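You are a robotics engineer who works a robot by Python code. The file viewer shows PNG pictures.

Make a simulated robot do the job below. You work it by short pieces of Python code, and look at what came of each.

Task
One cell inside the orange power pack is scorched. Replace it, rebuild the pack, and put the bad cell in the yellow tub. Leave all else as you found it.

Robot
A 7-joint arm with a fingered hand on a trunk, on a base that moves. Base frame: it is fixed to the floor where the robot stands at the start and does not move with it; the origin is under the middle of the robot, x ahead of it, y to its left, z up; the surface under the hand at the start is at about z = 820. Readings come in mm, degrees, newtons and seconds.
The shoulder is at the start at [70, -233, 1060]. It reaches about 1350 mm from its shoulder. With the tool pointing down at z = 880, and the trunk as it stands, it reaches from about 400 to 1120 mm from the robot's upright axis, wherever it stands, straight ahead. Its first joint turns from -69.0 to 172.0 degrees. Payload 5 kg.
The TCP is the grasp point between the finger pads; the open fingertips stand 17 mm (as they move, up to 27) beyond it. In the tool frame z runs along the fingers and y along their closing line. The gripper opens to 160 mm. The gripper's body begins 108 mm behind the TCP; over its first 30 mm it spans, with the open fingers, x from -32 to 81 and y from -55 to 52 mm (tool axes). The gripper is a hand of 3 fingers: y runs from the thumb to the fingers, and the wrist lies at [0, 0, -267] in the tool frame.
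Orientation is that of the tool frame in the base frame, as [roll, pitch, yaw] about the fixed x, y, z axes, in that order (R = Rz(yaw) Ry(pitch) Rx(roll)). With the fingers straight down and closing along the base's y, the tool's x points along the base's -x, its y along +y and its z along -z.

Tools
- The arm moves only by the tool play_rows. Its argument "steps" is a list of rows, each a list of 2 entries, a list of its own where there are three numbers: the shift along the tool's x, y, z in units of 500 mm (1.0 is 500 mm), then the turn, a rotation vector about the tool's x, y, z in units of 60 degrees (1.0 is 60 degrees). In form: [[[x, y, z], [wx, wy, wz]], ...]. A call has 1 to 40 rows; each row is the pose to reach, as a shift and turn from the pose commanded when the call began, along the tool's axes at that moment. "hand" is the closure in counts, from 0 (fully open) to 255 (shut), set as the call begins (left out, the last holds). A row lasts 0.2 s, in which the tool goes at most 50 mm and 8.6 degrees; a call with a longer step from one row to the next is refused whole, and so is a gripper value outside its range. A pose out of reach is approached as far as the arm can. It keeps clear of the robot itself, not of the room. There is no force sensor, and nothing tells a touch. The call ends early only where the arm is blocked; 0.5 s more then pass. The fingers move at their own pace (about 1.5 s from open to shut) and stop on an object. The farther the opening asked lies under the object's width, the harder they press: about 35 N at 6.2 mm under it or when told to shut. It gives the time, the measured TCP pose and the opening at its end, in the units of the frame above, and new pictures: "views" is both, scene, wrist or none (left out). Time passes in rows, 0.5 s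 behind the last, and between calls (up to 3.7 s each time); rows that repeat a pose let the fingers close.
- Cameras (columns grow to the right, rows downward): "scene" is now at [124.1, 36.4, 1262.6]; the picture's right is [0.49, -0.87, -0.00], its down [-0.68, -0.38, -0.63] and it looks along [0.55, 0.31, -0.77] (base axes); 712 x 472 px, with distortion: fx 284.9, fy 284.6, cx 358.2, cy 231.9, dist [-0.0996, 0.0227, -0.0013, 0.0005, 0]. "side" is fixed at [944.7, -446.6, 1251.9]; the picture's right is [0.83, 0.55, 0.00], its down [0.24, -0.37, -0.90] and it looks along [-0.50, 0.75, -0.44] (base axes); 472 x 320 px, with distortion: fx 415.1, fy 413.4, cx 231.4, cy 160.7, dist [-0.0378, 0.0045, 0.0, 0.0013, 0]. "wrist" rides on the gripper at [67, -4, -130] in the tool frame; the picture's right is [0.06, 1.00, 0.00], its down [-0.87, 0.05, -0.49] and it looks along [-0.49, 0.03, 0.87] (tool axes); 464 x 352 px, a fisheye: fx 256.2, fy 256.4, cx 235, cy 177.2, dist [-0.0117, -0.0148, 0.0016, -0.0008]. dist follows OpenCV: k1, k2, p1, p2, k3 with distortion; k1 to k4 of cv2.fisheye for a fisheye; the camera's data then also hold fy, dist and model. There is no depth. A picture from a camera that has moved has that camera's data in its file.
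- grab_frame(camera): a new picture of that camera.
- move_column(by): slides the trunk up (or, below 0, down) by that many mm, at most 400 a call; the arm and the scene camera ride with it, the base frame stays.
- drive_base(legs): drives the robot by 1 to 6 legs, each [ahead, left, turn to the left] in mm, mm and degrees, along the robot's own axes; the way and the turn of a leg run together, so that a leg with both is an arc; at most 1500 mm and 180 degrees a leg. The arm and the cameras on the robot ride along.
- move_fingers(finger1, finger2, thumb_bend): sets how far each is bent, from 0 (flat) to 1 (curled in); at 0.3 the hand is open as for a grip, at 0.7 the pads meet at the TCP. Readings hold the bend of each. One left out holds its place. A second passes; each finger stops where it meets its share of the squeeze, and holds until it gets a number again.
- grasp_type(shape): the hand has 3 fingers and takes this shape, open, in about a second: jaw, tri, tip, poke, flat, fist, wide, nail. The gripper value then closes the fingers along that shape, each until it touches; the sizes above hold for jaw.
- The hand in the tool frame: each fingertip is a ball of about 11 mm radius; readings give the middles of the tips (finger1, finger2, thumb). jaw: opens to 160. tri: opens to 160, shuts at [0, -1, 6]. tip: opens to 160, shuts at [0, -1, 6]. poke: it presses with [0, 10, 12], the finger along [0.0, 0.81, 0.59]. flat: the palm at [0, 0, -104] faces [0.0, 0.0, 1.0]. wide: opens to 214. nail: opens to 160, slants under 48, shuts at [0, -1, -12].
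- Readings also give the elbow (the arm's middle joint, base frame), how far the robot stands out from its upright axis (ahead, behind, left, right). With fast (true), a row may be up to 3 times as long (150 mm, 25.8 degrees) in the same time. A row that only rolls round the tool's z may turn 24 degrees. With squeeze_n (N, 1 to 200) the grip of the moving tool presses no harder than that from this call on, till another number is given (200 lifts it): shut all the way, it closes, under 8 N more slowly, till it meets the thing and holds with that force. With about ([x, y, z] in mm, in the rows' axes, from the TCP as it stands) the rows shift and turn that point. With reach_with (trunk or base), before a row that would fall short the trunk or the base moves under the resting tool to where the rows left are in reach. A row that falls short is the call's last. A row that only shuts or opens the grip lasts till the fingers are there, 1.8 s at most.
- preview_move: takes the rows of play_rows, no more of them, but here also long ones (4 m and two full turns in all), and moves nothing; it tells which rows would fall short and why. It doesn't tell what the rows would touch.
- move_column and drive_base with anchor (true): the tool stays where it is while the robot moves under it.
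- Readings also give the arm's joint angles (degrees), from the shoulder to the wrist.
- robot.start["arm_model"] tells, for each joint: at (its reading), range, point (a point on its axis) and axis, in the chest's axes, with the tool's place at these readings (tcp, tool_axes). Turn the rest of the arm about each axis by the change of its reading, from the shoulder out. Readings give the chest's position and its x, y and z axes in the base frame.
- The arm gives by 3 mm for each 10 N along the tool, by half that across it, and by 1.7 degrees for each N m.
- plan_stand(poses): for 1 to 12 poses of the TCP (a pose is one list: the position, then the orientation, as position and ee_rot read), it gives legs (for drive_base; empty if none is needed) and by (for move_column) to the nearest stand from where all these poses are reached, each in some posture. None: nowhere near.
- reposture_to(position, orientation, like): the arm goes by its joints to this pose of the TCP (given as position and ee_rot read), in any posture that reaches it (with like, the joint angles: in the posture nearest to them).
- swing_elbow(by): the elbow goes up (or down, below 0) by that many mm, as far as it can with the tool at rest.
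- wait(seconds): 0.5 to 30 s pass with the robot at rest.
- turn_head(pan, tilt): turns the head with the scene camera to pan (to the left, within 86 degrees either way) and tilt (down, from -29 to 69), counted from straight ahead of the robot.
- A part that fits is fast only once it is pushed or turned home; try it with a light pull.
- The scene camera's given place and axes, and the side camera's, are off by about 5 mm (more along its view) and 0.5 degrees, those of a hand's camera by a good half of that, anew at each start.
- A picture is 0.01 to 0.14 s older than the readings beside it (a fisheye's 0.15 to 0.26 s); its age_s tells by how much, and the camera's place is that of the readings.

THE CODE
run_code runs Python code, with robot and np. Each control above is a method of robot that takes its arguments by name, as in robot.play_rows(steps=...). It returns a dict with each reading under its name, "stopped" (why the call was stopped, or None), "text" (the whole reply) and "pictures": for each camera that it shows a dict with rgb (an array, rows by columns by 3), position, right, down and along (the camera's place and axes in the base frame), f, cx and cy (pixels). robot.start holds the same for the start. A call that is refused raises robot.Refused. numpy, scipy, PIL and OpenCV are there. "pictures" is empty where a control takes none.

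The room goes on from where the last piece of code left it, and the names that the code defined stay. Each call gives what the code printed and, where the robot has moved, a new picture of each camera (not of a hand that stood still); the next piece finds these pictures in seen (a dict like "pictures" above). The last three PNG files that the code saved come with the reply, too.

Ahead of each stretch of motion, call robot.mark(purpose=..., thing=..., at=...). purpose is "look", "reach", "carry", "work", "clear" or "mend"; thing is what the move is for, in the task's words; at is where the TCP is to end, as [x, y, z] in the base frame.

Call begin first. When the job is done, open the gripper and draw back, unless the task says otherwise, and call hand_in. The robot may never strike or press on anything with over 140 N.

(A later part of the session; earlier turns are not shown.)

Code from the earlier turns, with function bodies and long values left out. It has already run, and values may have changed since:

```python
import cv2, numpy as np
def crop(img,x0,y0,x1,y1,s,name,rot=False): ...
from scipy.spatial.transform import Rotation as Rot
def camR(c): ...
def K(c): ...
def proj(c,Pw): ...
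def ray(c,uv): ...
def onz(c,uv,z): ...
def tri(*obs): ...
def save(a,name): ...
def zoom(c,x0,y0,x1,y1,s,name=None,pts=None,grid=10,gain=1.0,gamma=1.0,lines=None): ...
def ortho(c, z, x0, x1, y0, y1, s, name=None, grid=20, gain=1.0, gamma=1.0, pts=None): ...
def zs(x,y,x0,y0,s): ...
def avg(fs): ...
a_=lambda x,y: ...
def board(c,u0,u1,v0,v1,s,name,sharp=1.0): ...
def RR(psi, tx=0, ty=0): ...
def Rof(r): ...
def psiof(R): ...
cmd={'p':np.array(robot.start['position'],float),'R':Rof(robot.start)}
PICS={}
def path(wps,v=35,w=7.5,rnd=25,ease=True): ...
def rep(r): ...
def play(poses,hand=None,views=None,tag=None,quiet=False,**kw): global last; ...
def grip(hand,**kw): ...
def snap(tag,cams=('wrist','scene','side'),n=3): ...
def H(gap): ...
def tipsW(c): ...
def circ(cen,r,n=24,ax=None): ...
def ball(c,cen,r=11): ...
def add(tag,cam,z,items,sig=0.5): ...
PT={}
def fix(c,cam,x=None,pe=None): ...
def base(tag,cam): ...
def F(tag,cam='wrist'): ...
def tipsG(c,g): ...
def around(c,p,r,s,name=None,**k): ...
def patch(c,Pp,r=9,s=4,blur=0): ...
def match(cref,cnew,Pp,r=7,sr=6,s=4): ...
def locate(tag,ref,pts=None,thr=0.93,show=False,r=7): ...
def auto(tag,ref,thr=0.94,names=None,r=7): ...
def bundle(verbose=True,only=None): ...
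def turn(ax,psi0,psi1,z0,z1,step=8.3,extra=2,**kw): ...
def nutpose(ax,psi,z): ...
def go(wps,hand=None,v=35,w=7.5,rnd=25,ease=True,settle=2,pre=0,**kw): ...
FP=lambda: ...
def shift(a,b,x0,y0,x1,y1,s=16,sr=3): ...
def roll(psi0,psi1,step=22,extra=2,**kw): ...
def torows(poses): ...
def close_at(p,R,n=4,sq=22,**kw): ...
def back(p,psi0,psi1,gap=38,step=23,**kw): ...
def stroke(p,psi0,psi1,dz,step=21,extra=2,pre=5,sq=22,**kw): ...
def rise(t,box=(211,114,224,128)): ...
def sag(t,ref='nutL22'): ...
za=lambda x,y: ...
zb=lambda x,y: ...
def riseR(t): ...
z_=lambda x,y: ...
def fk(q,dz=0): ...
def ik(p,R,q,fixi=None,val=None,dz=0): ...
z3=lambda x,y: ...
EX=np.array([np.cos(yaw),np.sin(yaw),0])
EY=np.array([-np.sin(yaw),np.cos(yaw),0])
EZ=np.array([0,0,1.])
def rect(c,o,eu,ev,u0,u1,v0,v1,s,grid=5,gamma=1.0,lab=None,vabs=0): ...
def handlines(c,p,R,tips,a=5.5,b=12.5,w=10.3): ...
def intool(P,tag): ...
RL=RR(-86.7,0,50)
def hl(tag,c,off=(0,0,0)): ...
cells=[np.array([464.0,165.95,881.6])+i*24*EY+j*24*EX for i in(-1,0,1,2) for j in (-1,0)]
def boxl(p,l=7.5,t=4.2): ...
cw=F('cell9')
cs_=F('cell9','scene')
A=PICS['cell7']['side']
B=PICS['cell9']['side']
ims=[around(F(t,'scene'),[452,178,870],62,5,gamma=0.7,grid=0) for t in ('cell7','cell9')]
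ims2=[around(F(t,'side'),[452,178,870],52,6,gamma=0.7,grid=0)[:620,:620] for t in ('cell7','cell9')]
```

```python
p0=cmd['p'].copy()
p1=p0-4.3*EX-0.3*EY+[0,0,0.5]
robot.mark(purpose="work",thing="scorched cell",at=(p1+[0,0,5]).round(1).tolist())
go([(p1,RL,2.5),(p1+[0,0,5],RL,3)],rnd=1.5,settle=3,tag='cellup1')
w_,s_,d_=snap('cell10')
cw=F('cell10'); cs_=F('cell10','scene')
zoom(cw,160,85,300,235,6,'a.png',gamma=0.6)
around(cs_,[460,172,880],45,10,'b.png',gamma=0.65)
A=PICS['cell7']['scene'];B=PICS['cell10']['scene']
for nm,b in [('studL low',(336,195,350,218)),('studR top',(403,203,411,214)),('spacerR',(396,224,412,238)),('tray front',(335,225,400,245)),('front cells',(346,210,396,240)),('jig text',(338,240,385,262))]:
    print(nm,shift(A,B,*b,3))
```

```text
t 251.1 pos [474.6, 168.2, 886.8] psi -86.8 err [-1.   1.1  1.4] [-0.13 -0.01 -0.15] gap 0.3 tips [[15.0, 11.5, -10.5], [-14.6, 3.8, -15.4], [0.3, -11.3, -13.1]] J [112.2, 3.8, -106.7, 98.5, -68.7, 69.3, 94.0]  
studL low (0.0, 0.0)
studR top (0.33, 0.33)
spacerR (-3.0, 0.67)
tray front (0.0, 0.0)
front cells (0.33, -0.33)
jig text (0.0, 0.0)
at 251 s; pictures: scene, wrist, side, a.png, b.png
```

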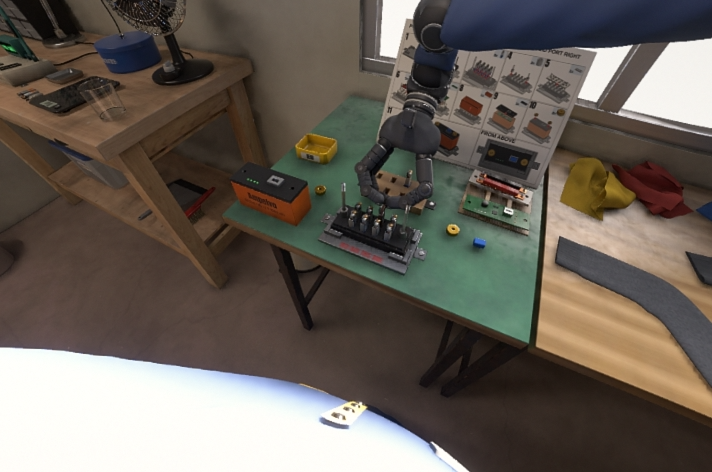

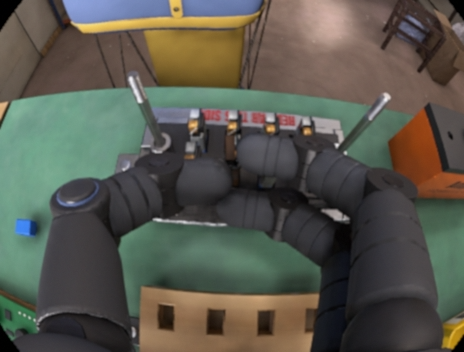

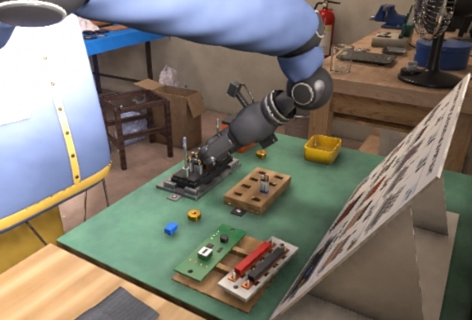

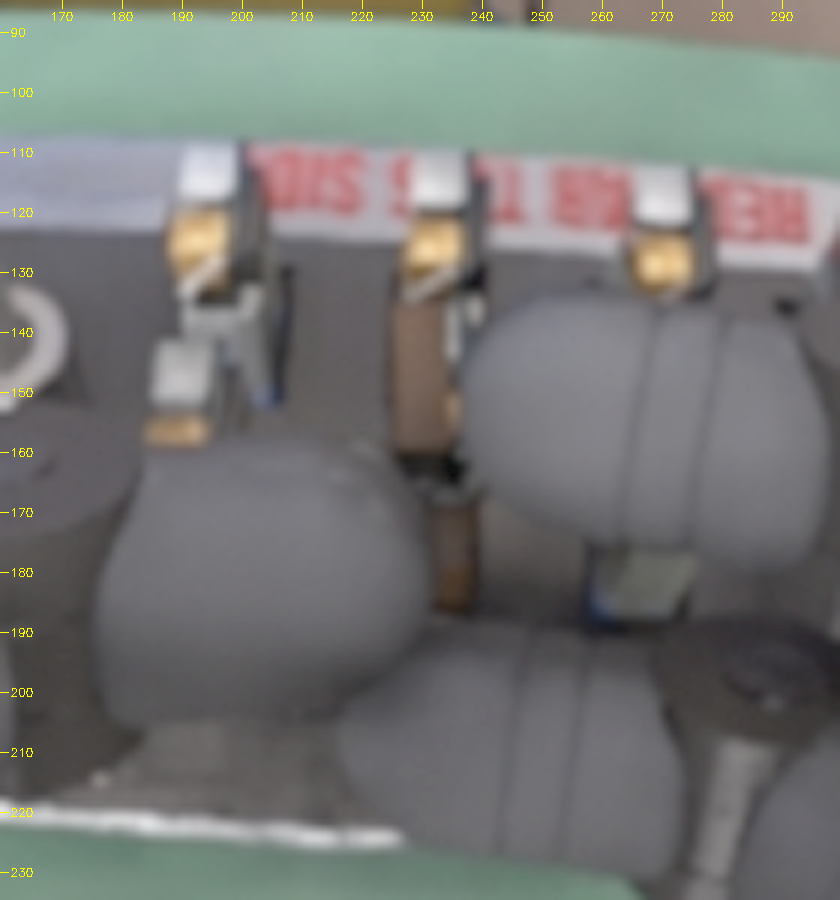

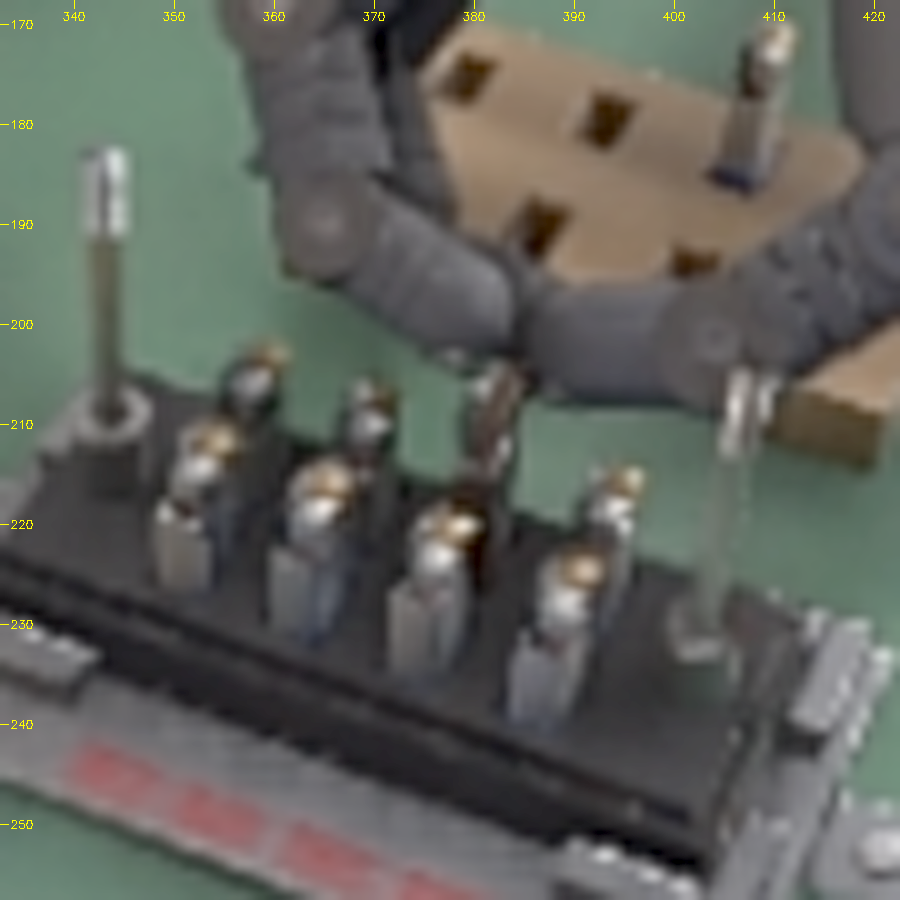

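```python
p2=cmd['p']+[0,0,24]
robot.mark(purpose="work",thing="scorched cell",at=p2.round(1).tolist())
go([(cmd['p']+[0,0,10],RL,4),(p2,RL,7)],settle=3,tag='cellup2')
w_,s_,d_=snap('cell11')
cw=F('cell11'); cs_=F('cell11','scene')
zoom(cw,160,85,300,235,6,'a.png',gamma=0.6)
around(cs_,[460,172,890],45,10,'b.png',gamma=0.65)
around(F('cell11','side'),[468,168,885],32,14,'c.png',gamma=0.75)
```

```text
t 252.8 pos [475.9, 166.9, 911.0] psi -86.8 err [ 0.3 -0.2  1.6] [-0.12 -0.11 -0.15] gap 0.3 tips [[15.3, 11.4, -10.9], [-14.6, 3.8, -15.4], [0.5, -11.3, -12.6]] J [114.4, 4.0, -106.7, 98.5, -68.4, 71.5, 94.1]
at 253 s; pictures: scene, wrist, side, a.png, b.png, c.png
```

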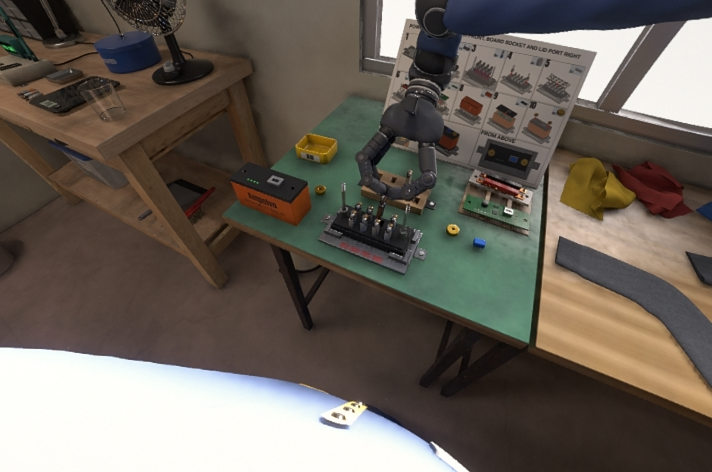

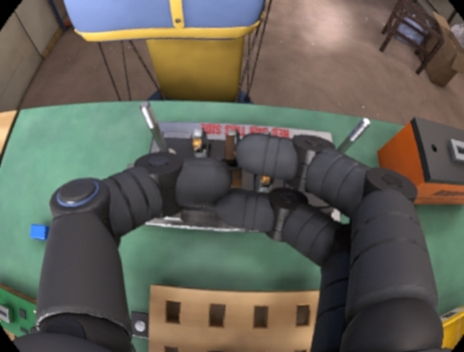

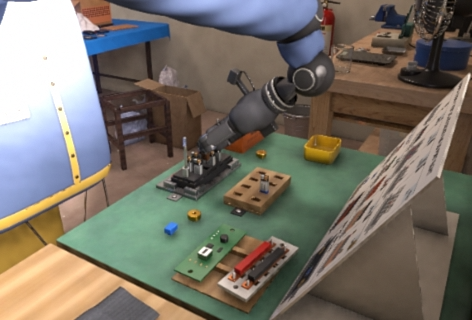

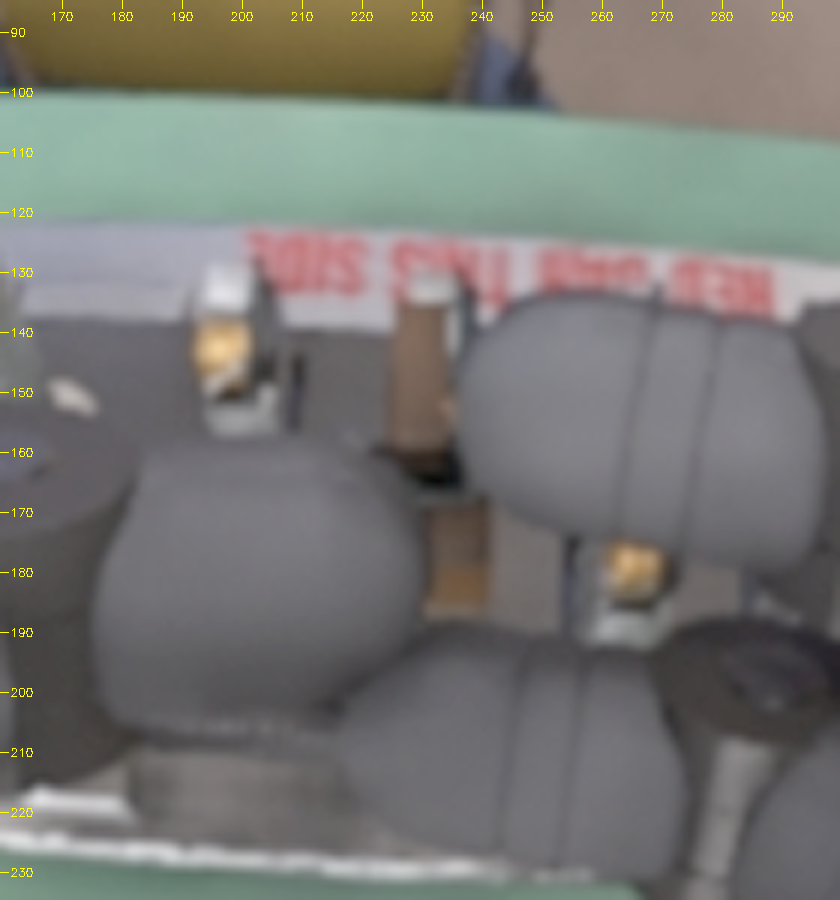

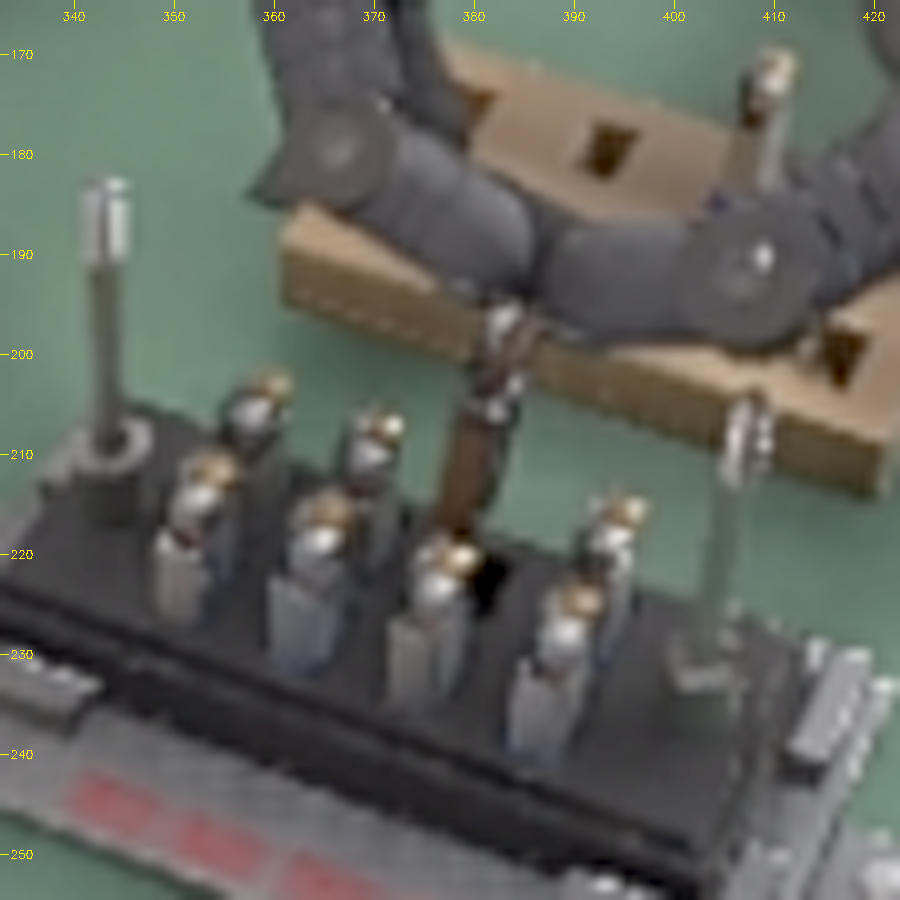

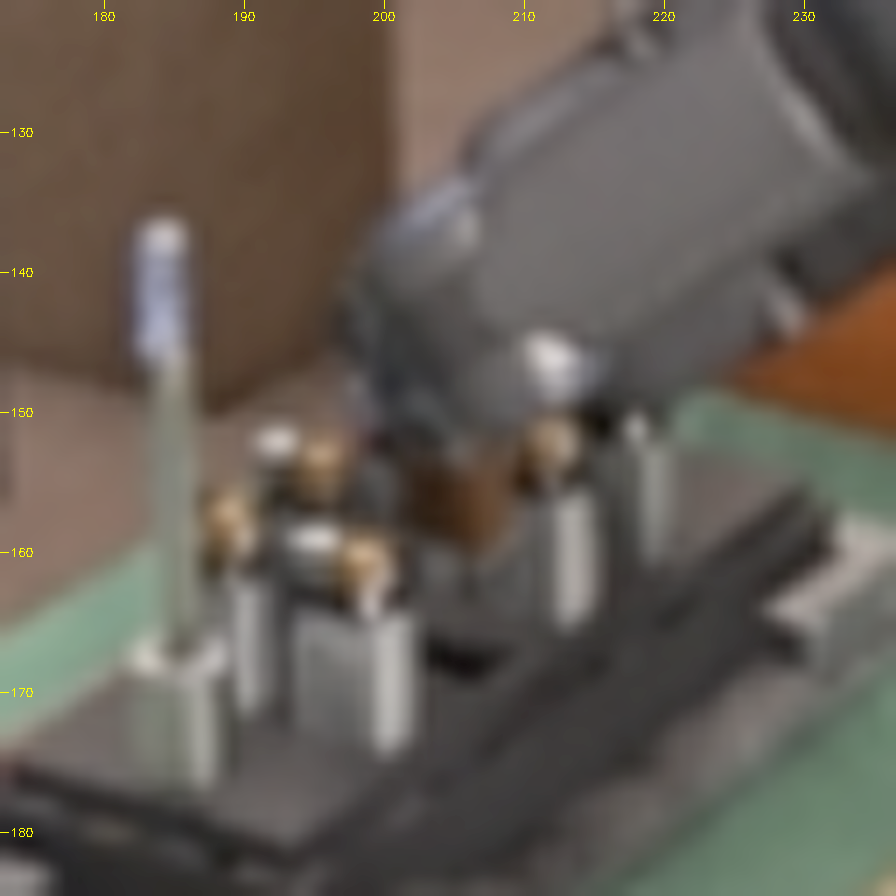

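```python
cw=F('cell11'); cs_=F('cell11','scene'); cd=F('cell11','side')
print('board top R',tri((cs_,np.array([596.5,51.5])),(cd,np.array([443.,175.]))))
print('board bot R',tri((cs_,np.array([537.,192.])),(cd,np.array([272.,317.]))))
print('bot L',onz(cs_,np.array([383.,140.]),820))
def cellbox(top,tx,ty,tz,L=50.,l=7.5,t=4.2):
    Rc=Rot.from_euler('z',3.3+tz,degrees=True).as_matrix()@Rot.from_rotvec(np.radians([tx,ty,0])).as_matrix()
    V=lambda a,b,z: np.array(top)+Rc@np.array([a*l,b*t,-z])
    q=[(1,1),(1,-1),(-1,-1),(-1,1),(1,1)]
    return [[V(a,b,0) for a,b in q],[V(a,b,L) for a,b in q]]+[[V(a,b,0),V(a,b,L)] for a,b in q[:4]], V(0,0,L)
Ls,bot=cellbox([466.5,167.3,918.5],4,2,0)
print(bot)
a=zoom(cw,205,120,265,195,8,gamma=0.6,grid=10,lines=Ls); b=zoom(cs_,366,188,396,226,16,gamma=0.6,grid=5,lines=Ls)[:600]; d=zoom(cd,192,134,222,172,16,gamma=0.7,grid=5,lines=Ls)[:600]
a2=zoom(cw,205,120,265,195,8,gamma=0.6,grid=10); b2=zoom(cs_,366,188,396,226,16,gamma=0.6,grid=5)[:600]; d2=zoom(cd,192,134,222,172,16,gamma=0.7,grid=5)[:600]
save(np.vstack([np.hstack([a,b,d]),np.hstack([a2,b2,d2])]),'a.png')
```

```text
board top R (array([ 921.7,  -95.5, 1084.7]), [[0.1, -1.4], [-1.7, 2.7]])
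board bot R (array([765.9, -98. , 823.4]), [[-2.3, -4.0], [-6.8, 5.0]])
bot L [767.16252504 305.93070641 820.        ]
[464.55860115 170.68096673 868.6522314 ]
at 253 s; pictures: a.png
```

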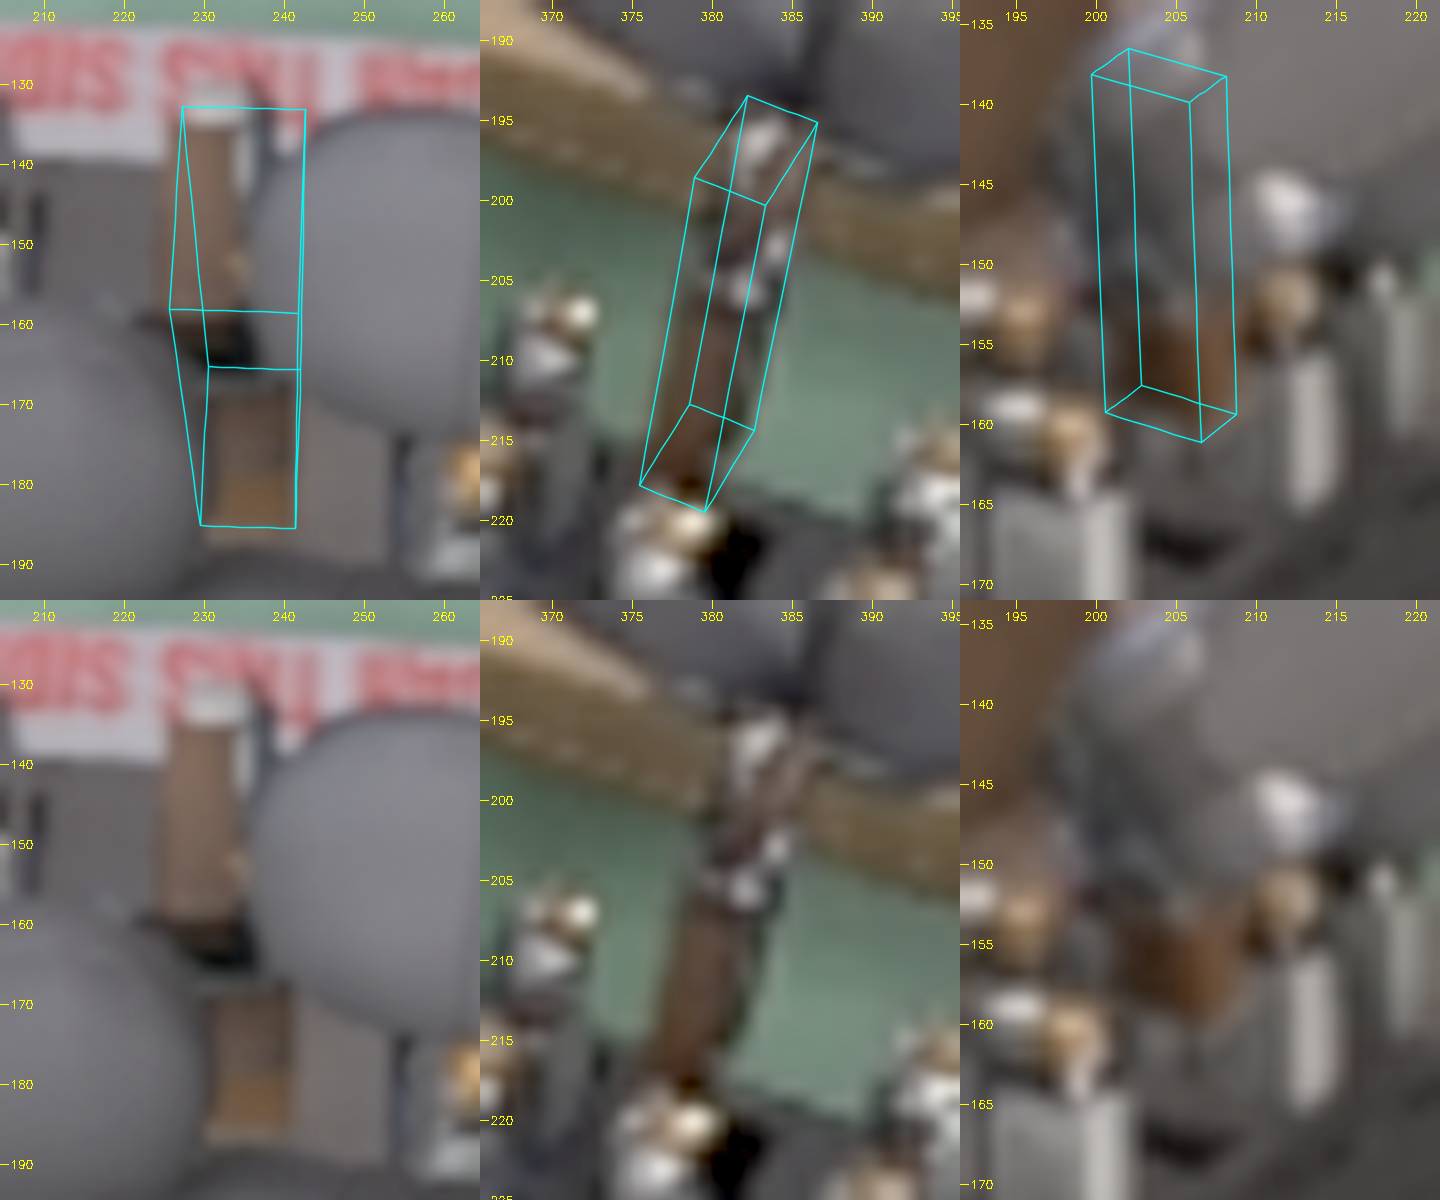

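```python
Bt=cmd['R'].T@(np.array([465,170.7,869.3])-cmd['p']); Tt=cmd['R'].T@(np.array([466.8,166.2,917.8])-cmd['p'])
ax=cmd['R']@(Tt-Bt); ax/=np.linalg.norm(ax)
rv=np.cross(ax,EZ); Rcorr=Rot.from_rotvec(rv/np.linalg.norm(rv)*np.arcsin(np.linalg.norm(rv))).as_matrix()
RK=Rcorr@cmd['R']
HK=np.array([566.0,235.6,845.5])
pk=HK-RK@Bt
print(np.degrees(rv),pk)
robot.mark(purpose="carry",thing="scorched cell",at=(pk-[0,0,18]).round(1).tolist())
go([(cmd['p']+[26,2,3],RL,14),(pk+[-6,-6,18],RK,20),(pk,RK,8)],v=20,w=3,rnd=14,settle=4,tag='cellhoverK')
w_,s_,d_=snap('cell12')
cw=F('cell12'); cs_=F('cell12','scene'); cd=F('cell12','side')
Ls,bot=cellbox(cmd['p']+RK@Tt,0,0,0,L=48.7)
a=zoom(cw,195,120,275,220,6,gamma=0.6,grid=10,lines=Ls); b=around(cs_,HK+[0,0,15],20,15,gamma=0.6,grid=5,lines=Ls); d=around(cd,HK+[0,0,15],20,15,gamma=0.7,grid=5,lines=Ls)
a2=zoom(cw,195,120,275,220,6,gamma=0.6,grid=10); b2=around(cs_,HK+[0,0,15],20,15,gamma=0.6,grid=5); d2=around(cd,HK+[0,0,15],20,15,gamma=0.7,grid=5)
save(np.vstack([np.hstack([a,b,d]),np.hstack([a2,b2,d2])]),'a.png')
```

```text
[-5.28975663 -2.11590265  0.        ] [575.08237777 235.75379764 886.12155533]
t 256.4 pos [574.7, 236.2, 887.4] psi -86.9 err [-0.4  0.4  1.3] [ 0.12 -0.11 -0.13] gap 0.3 tips [[15.3, 11.4, -10.9], [-14.6, 3.8, -15.4], [0.5, -11.3, -12.6]] J [122.8, -16.0, -129.3, 76.8, -66.5, 88.9, 77.7]
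at 256 s; pictures: scene, wrist, side, a.png
```

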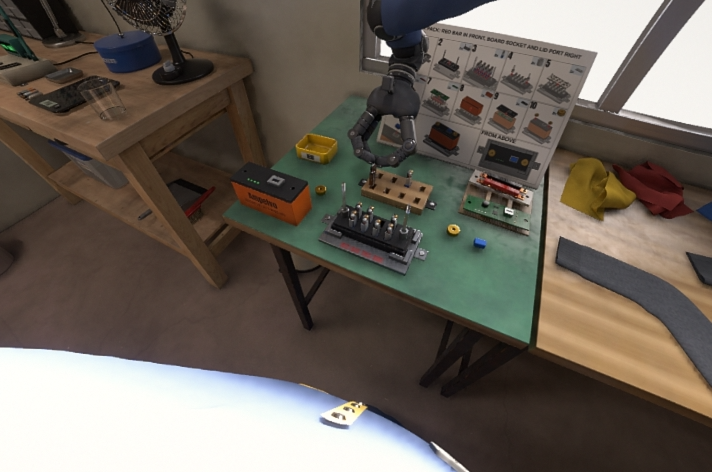

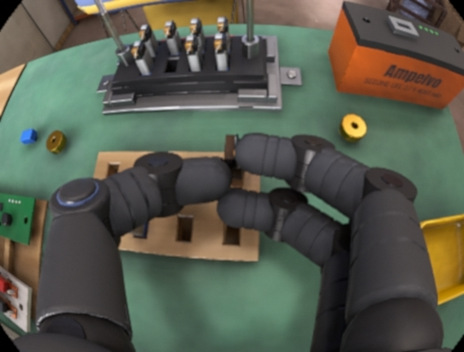

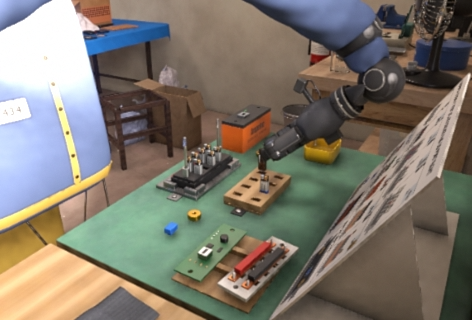

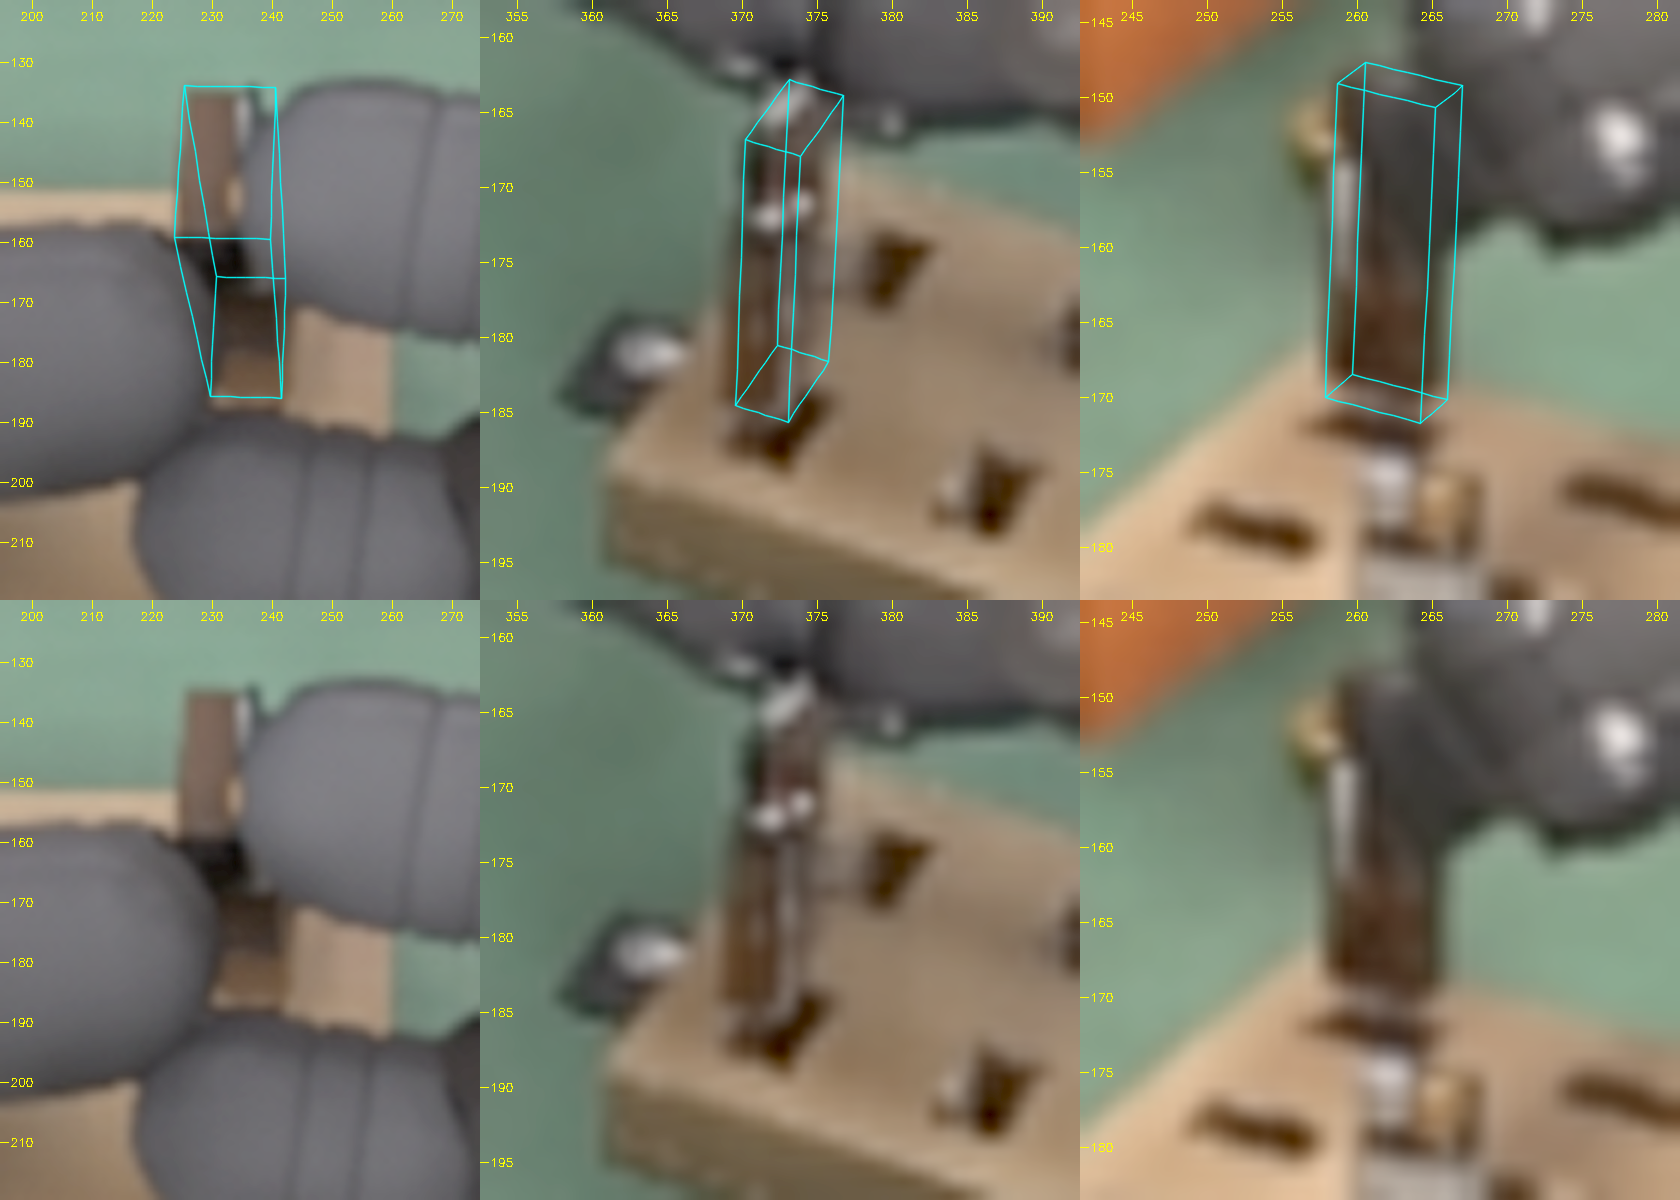

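```python
holes={k:np.array(PT[k]) for k in ('hF1','hF2','hF3','hF4','hB1','hB3','hB4')}
HL=[boxl(p,9,5.5) for p in holes.values()]
a=ortho(cw,840,535,635,140,265,7,grid=10,gamma=0.7,pts=list(holes.values())); save(a,'a.png')
b=around(cs_,[575,225,845],20,18,gamma=0.6,grid=5,lines=HL+[Ls[1]]); d=around(cd,[575,225,845],20,18,gamma=0.7,grid=5,lines=HL+[Ls[1]])
save(np.hstack([b,d]),'b.png')
x,cam12=locate('cell12','cell9',thr=0.85,show=True)
x,cam12=locate('cell12','cell11',thr=0.85,show=True)
```

```text
TCP off cmd [-1.82  1.49  0.34] rot [0.29 0.08 0.94] n 3 inl 3 {'rackFR': 0.1, 'railLFl': 0.2, 'railLFr': 0.4}
TCP off cmd [-1.4  -1.28 -3.29] rot [0.13 0.04 0.12] n 2 inl 2 {'rackFR': 0.0, 'railRFr': 0.0}
at 256 s; pictures: a.png, b.png
```

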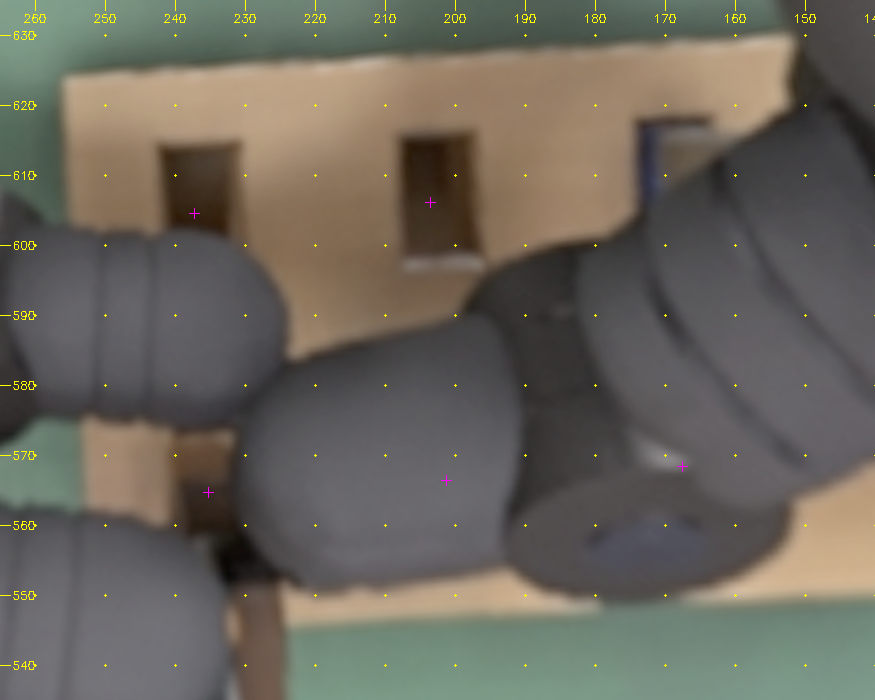

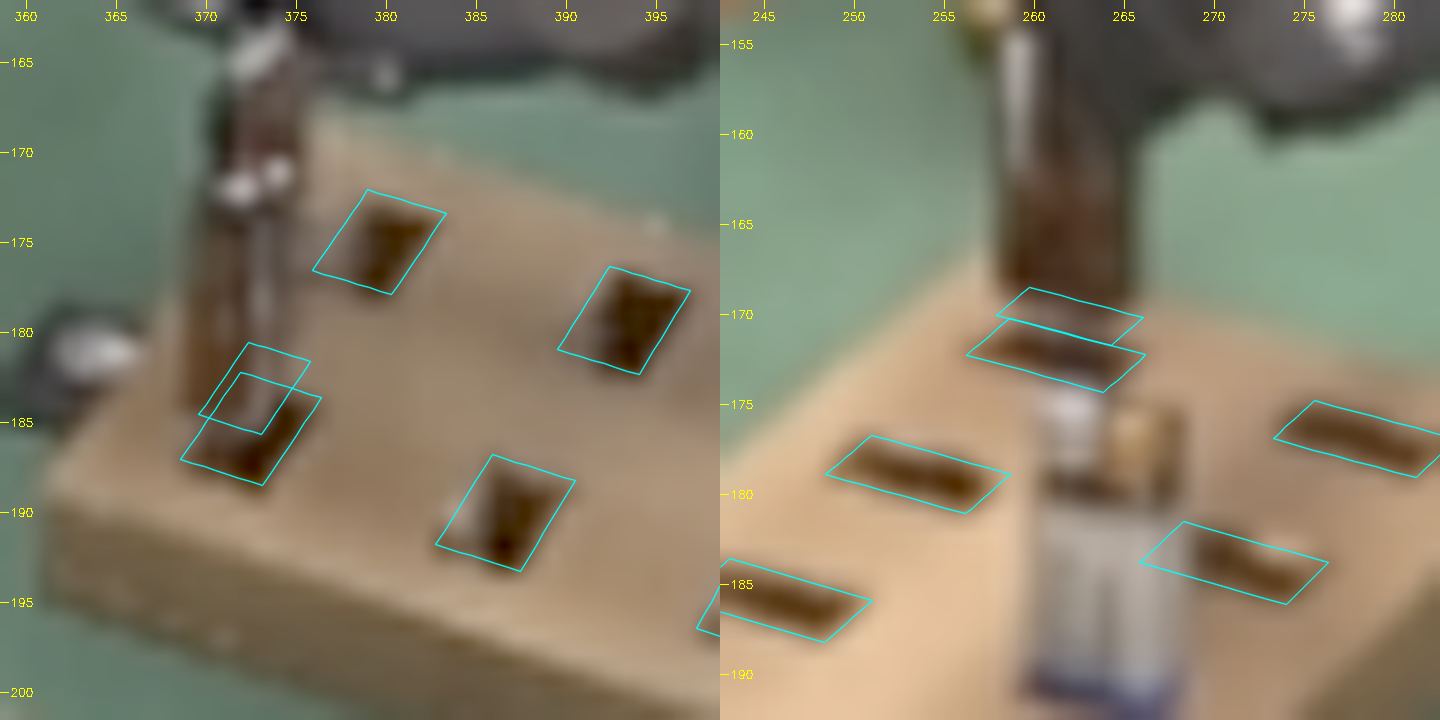

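```python
pk2=pk+[-1.0,-1.6,0]
go([(pk2+[0,0,-2.5],RK,2.5),(pk2+[0,0,-9],RK,2.5)],rnd=1,settle=3,tag='cellinK')
w_,s_,d_=snap('cell13')
cw=F('cell13'); cs_=F('cell13','scene'); cd=F('cell13','side')
Ls,bot=cellbox(cmd['p']+RK@Tt,0,0,0,L=48.7)
a2=zoom(cw,195,120,275,220,6,gamma=0.6,grid=10,lines=[Ls[0]]); b2=around(cs_,HK+[0,0,15],20,15,gamma=0.6,grid=5,lines=[Ls[0]]); d2=around(cd,HK+[0,0,15],20,15,gamma=0.7,grid=5,lines=[Ls[0]])
save(np.hstack([a2,b2,d2]),'a.png')
```

```text
t 257.9 pos [574.0, 234.2, 879.1] psi -86.8 err [-0.1  0.   2. ] [ 0.12 -0.1  -0.03] gap 0.3 tips [[15.3, 11.4, -10.9], [-14.6, 3.8, -15.4], [0.5, -11.3, -12.6]] J [121.8, -15.5, -128.8, 77.0, -66.8, 87.6, 78.0]
at 258 s; pictures: scene, wrist, side, a.png
```

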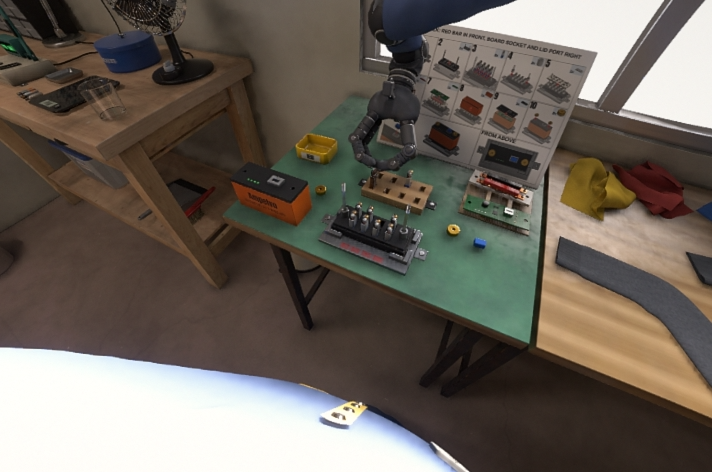

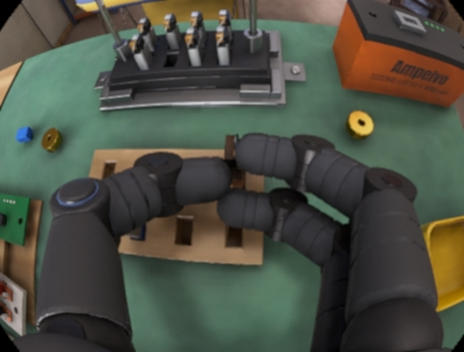

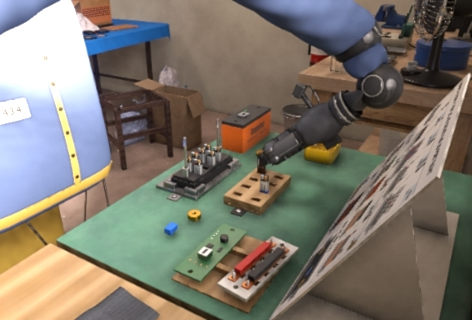

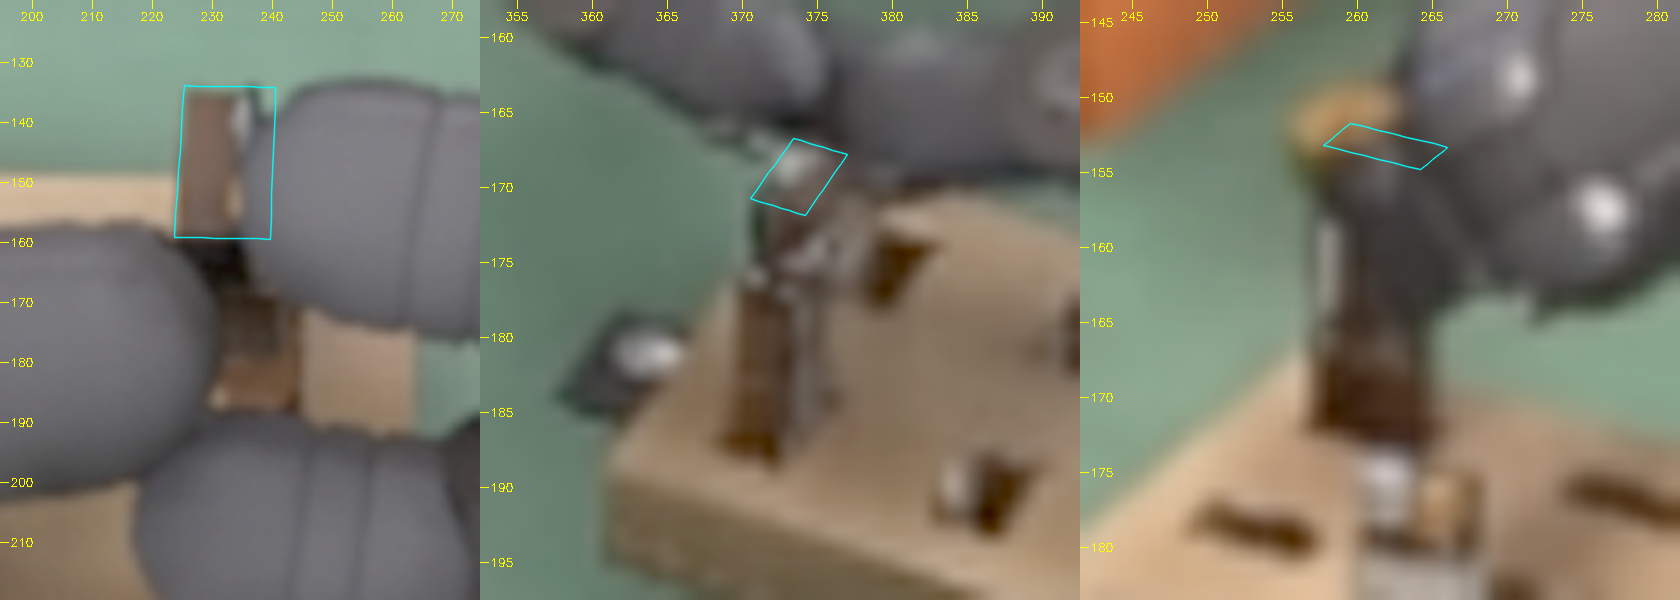

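```python
pk3=pk2+[0,0,-18.5]
go([(pk3,RK,3.5)],settle=3,tag='cellsetK')
w_,s_,d_=snap('cell14')
cw=F('cell14'); cs_=F('cell14','scene'); cd=F('cell14','side')
Ls,bot=cellbox(cmd['p']+RK@Tt,0,0,0,L=48.7)
print(cmd['p']+RK@Tt)
a2=zoom(cw,195,120,275,220,6,gamma=0.6,grid=10,lines=[Ls[0]]); b2=around(cs_,HK+[0,0,15],20,15,gamma=0.6,grid=5,lines=[Ls[0]]); d2=around(cd,HK+[0,0,15],20,15,gamma=0.7,grid=5,lines=[Ls[0]])
save(np.hstack([a2,b2,d2]),'a.png')
off=pk3-np.array([*PT['hF4'][:2],0])
ps=np.array([608,169.6,0])+off
print(ps)
r=robot.preview_move(steps=torows([(pk3+[10,0,25],RK),(ps+[10,0,25],RK),(ps,RK),(ps+[0,0,45],RK)])); print(r['text'])
```

```text
t 259.2 pos [574.3, 235.5, 868.7] psi -86.8 err [0.2 1.3 1.1] [ 0.12 -0.1  -0.03] gap 0.3 tips [[15.3, 11.4, -10.9], [-14.6, 3.8, -15.4], [0.5, -11.3, -12.6]] J [120.8, -15.4, -128.5, 77.0, -67.0, 86.6, 78.2]  
[565.         234.         875.74156337]
[617.42283019 168.55147812 867.62155533]
every row is in reach
fingertips at the last pose, as now bent (base frame): [[614.0, 182.0, 931.0], [638.0, 174.0, 913.0], [626.0, 159.0, 923.0]]
at 259 s; pictures: scene, wrist, side, a.png
```

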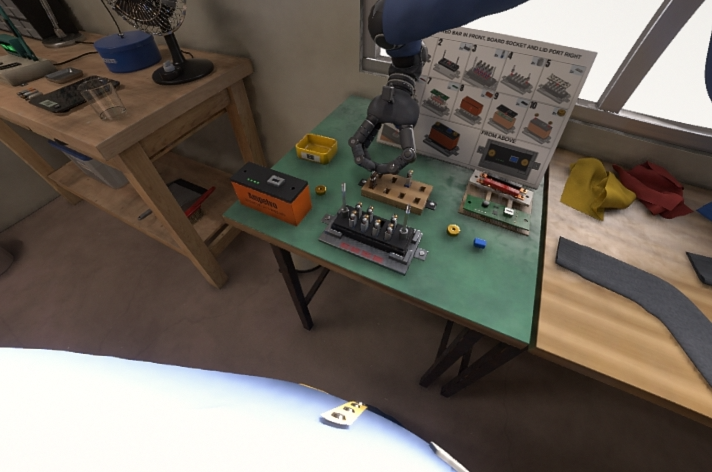

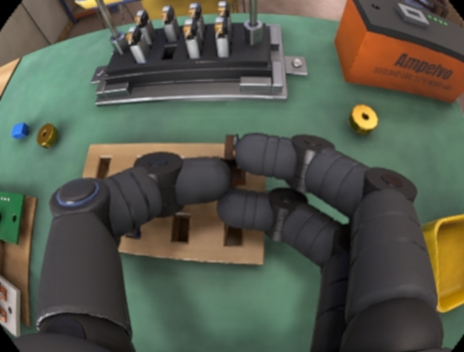

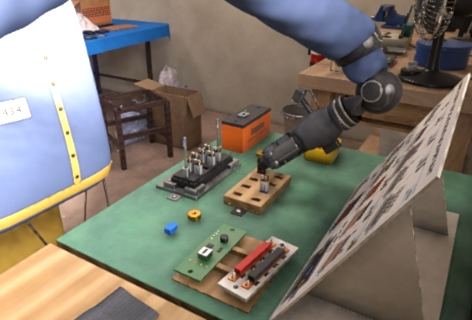

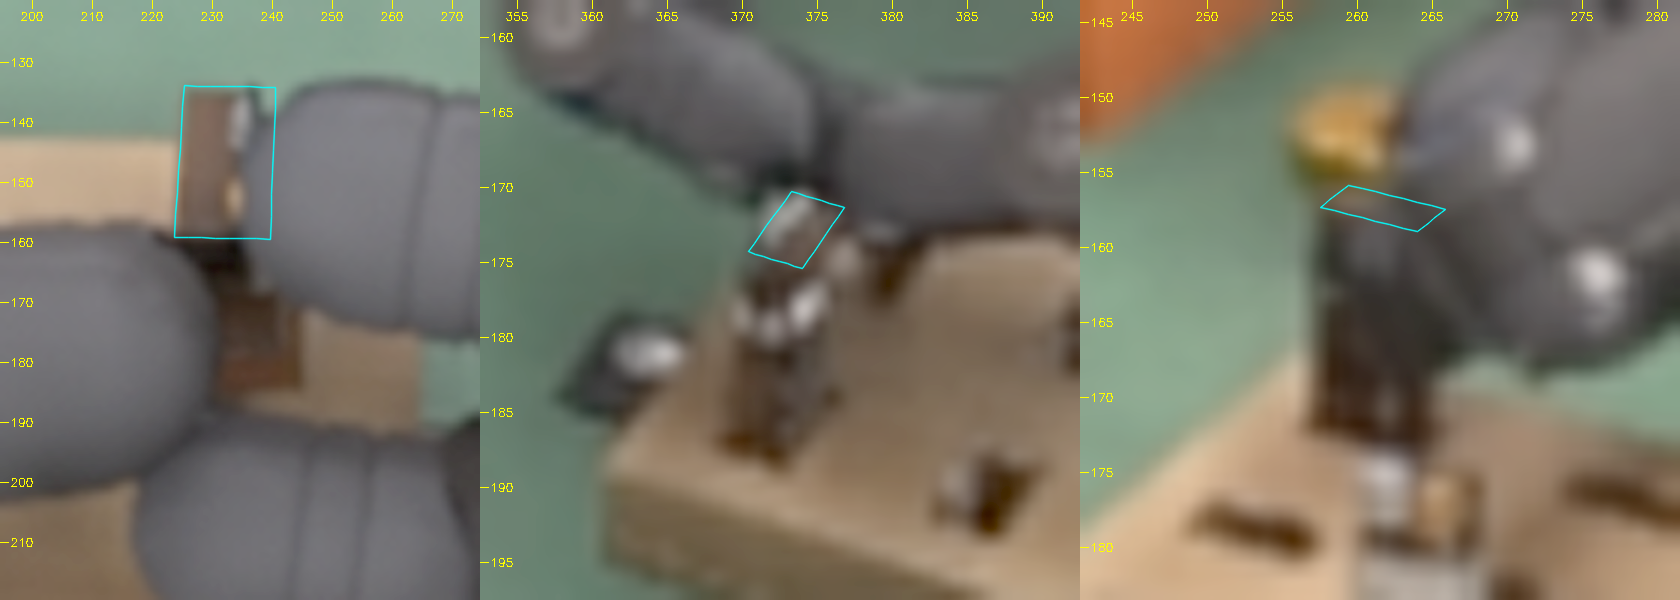

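```python
cs7=F('cell7','scene'); cd7=F('cell7','side')
zoom(cs7,370,5,610,205,4,'a.png',grid=20)
zoom(cd7,262,60,472,320,4,'b.png',grid=20)
zoom(F('cell1'),100,250,340,352,4,'c.png',grid=20)
```

```text
at 259 s; pictures: a.png, b.png, c.png
```

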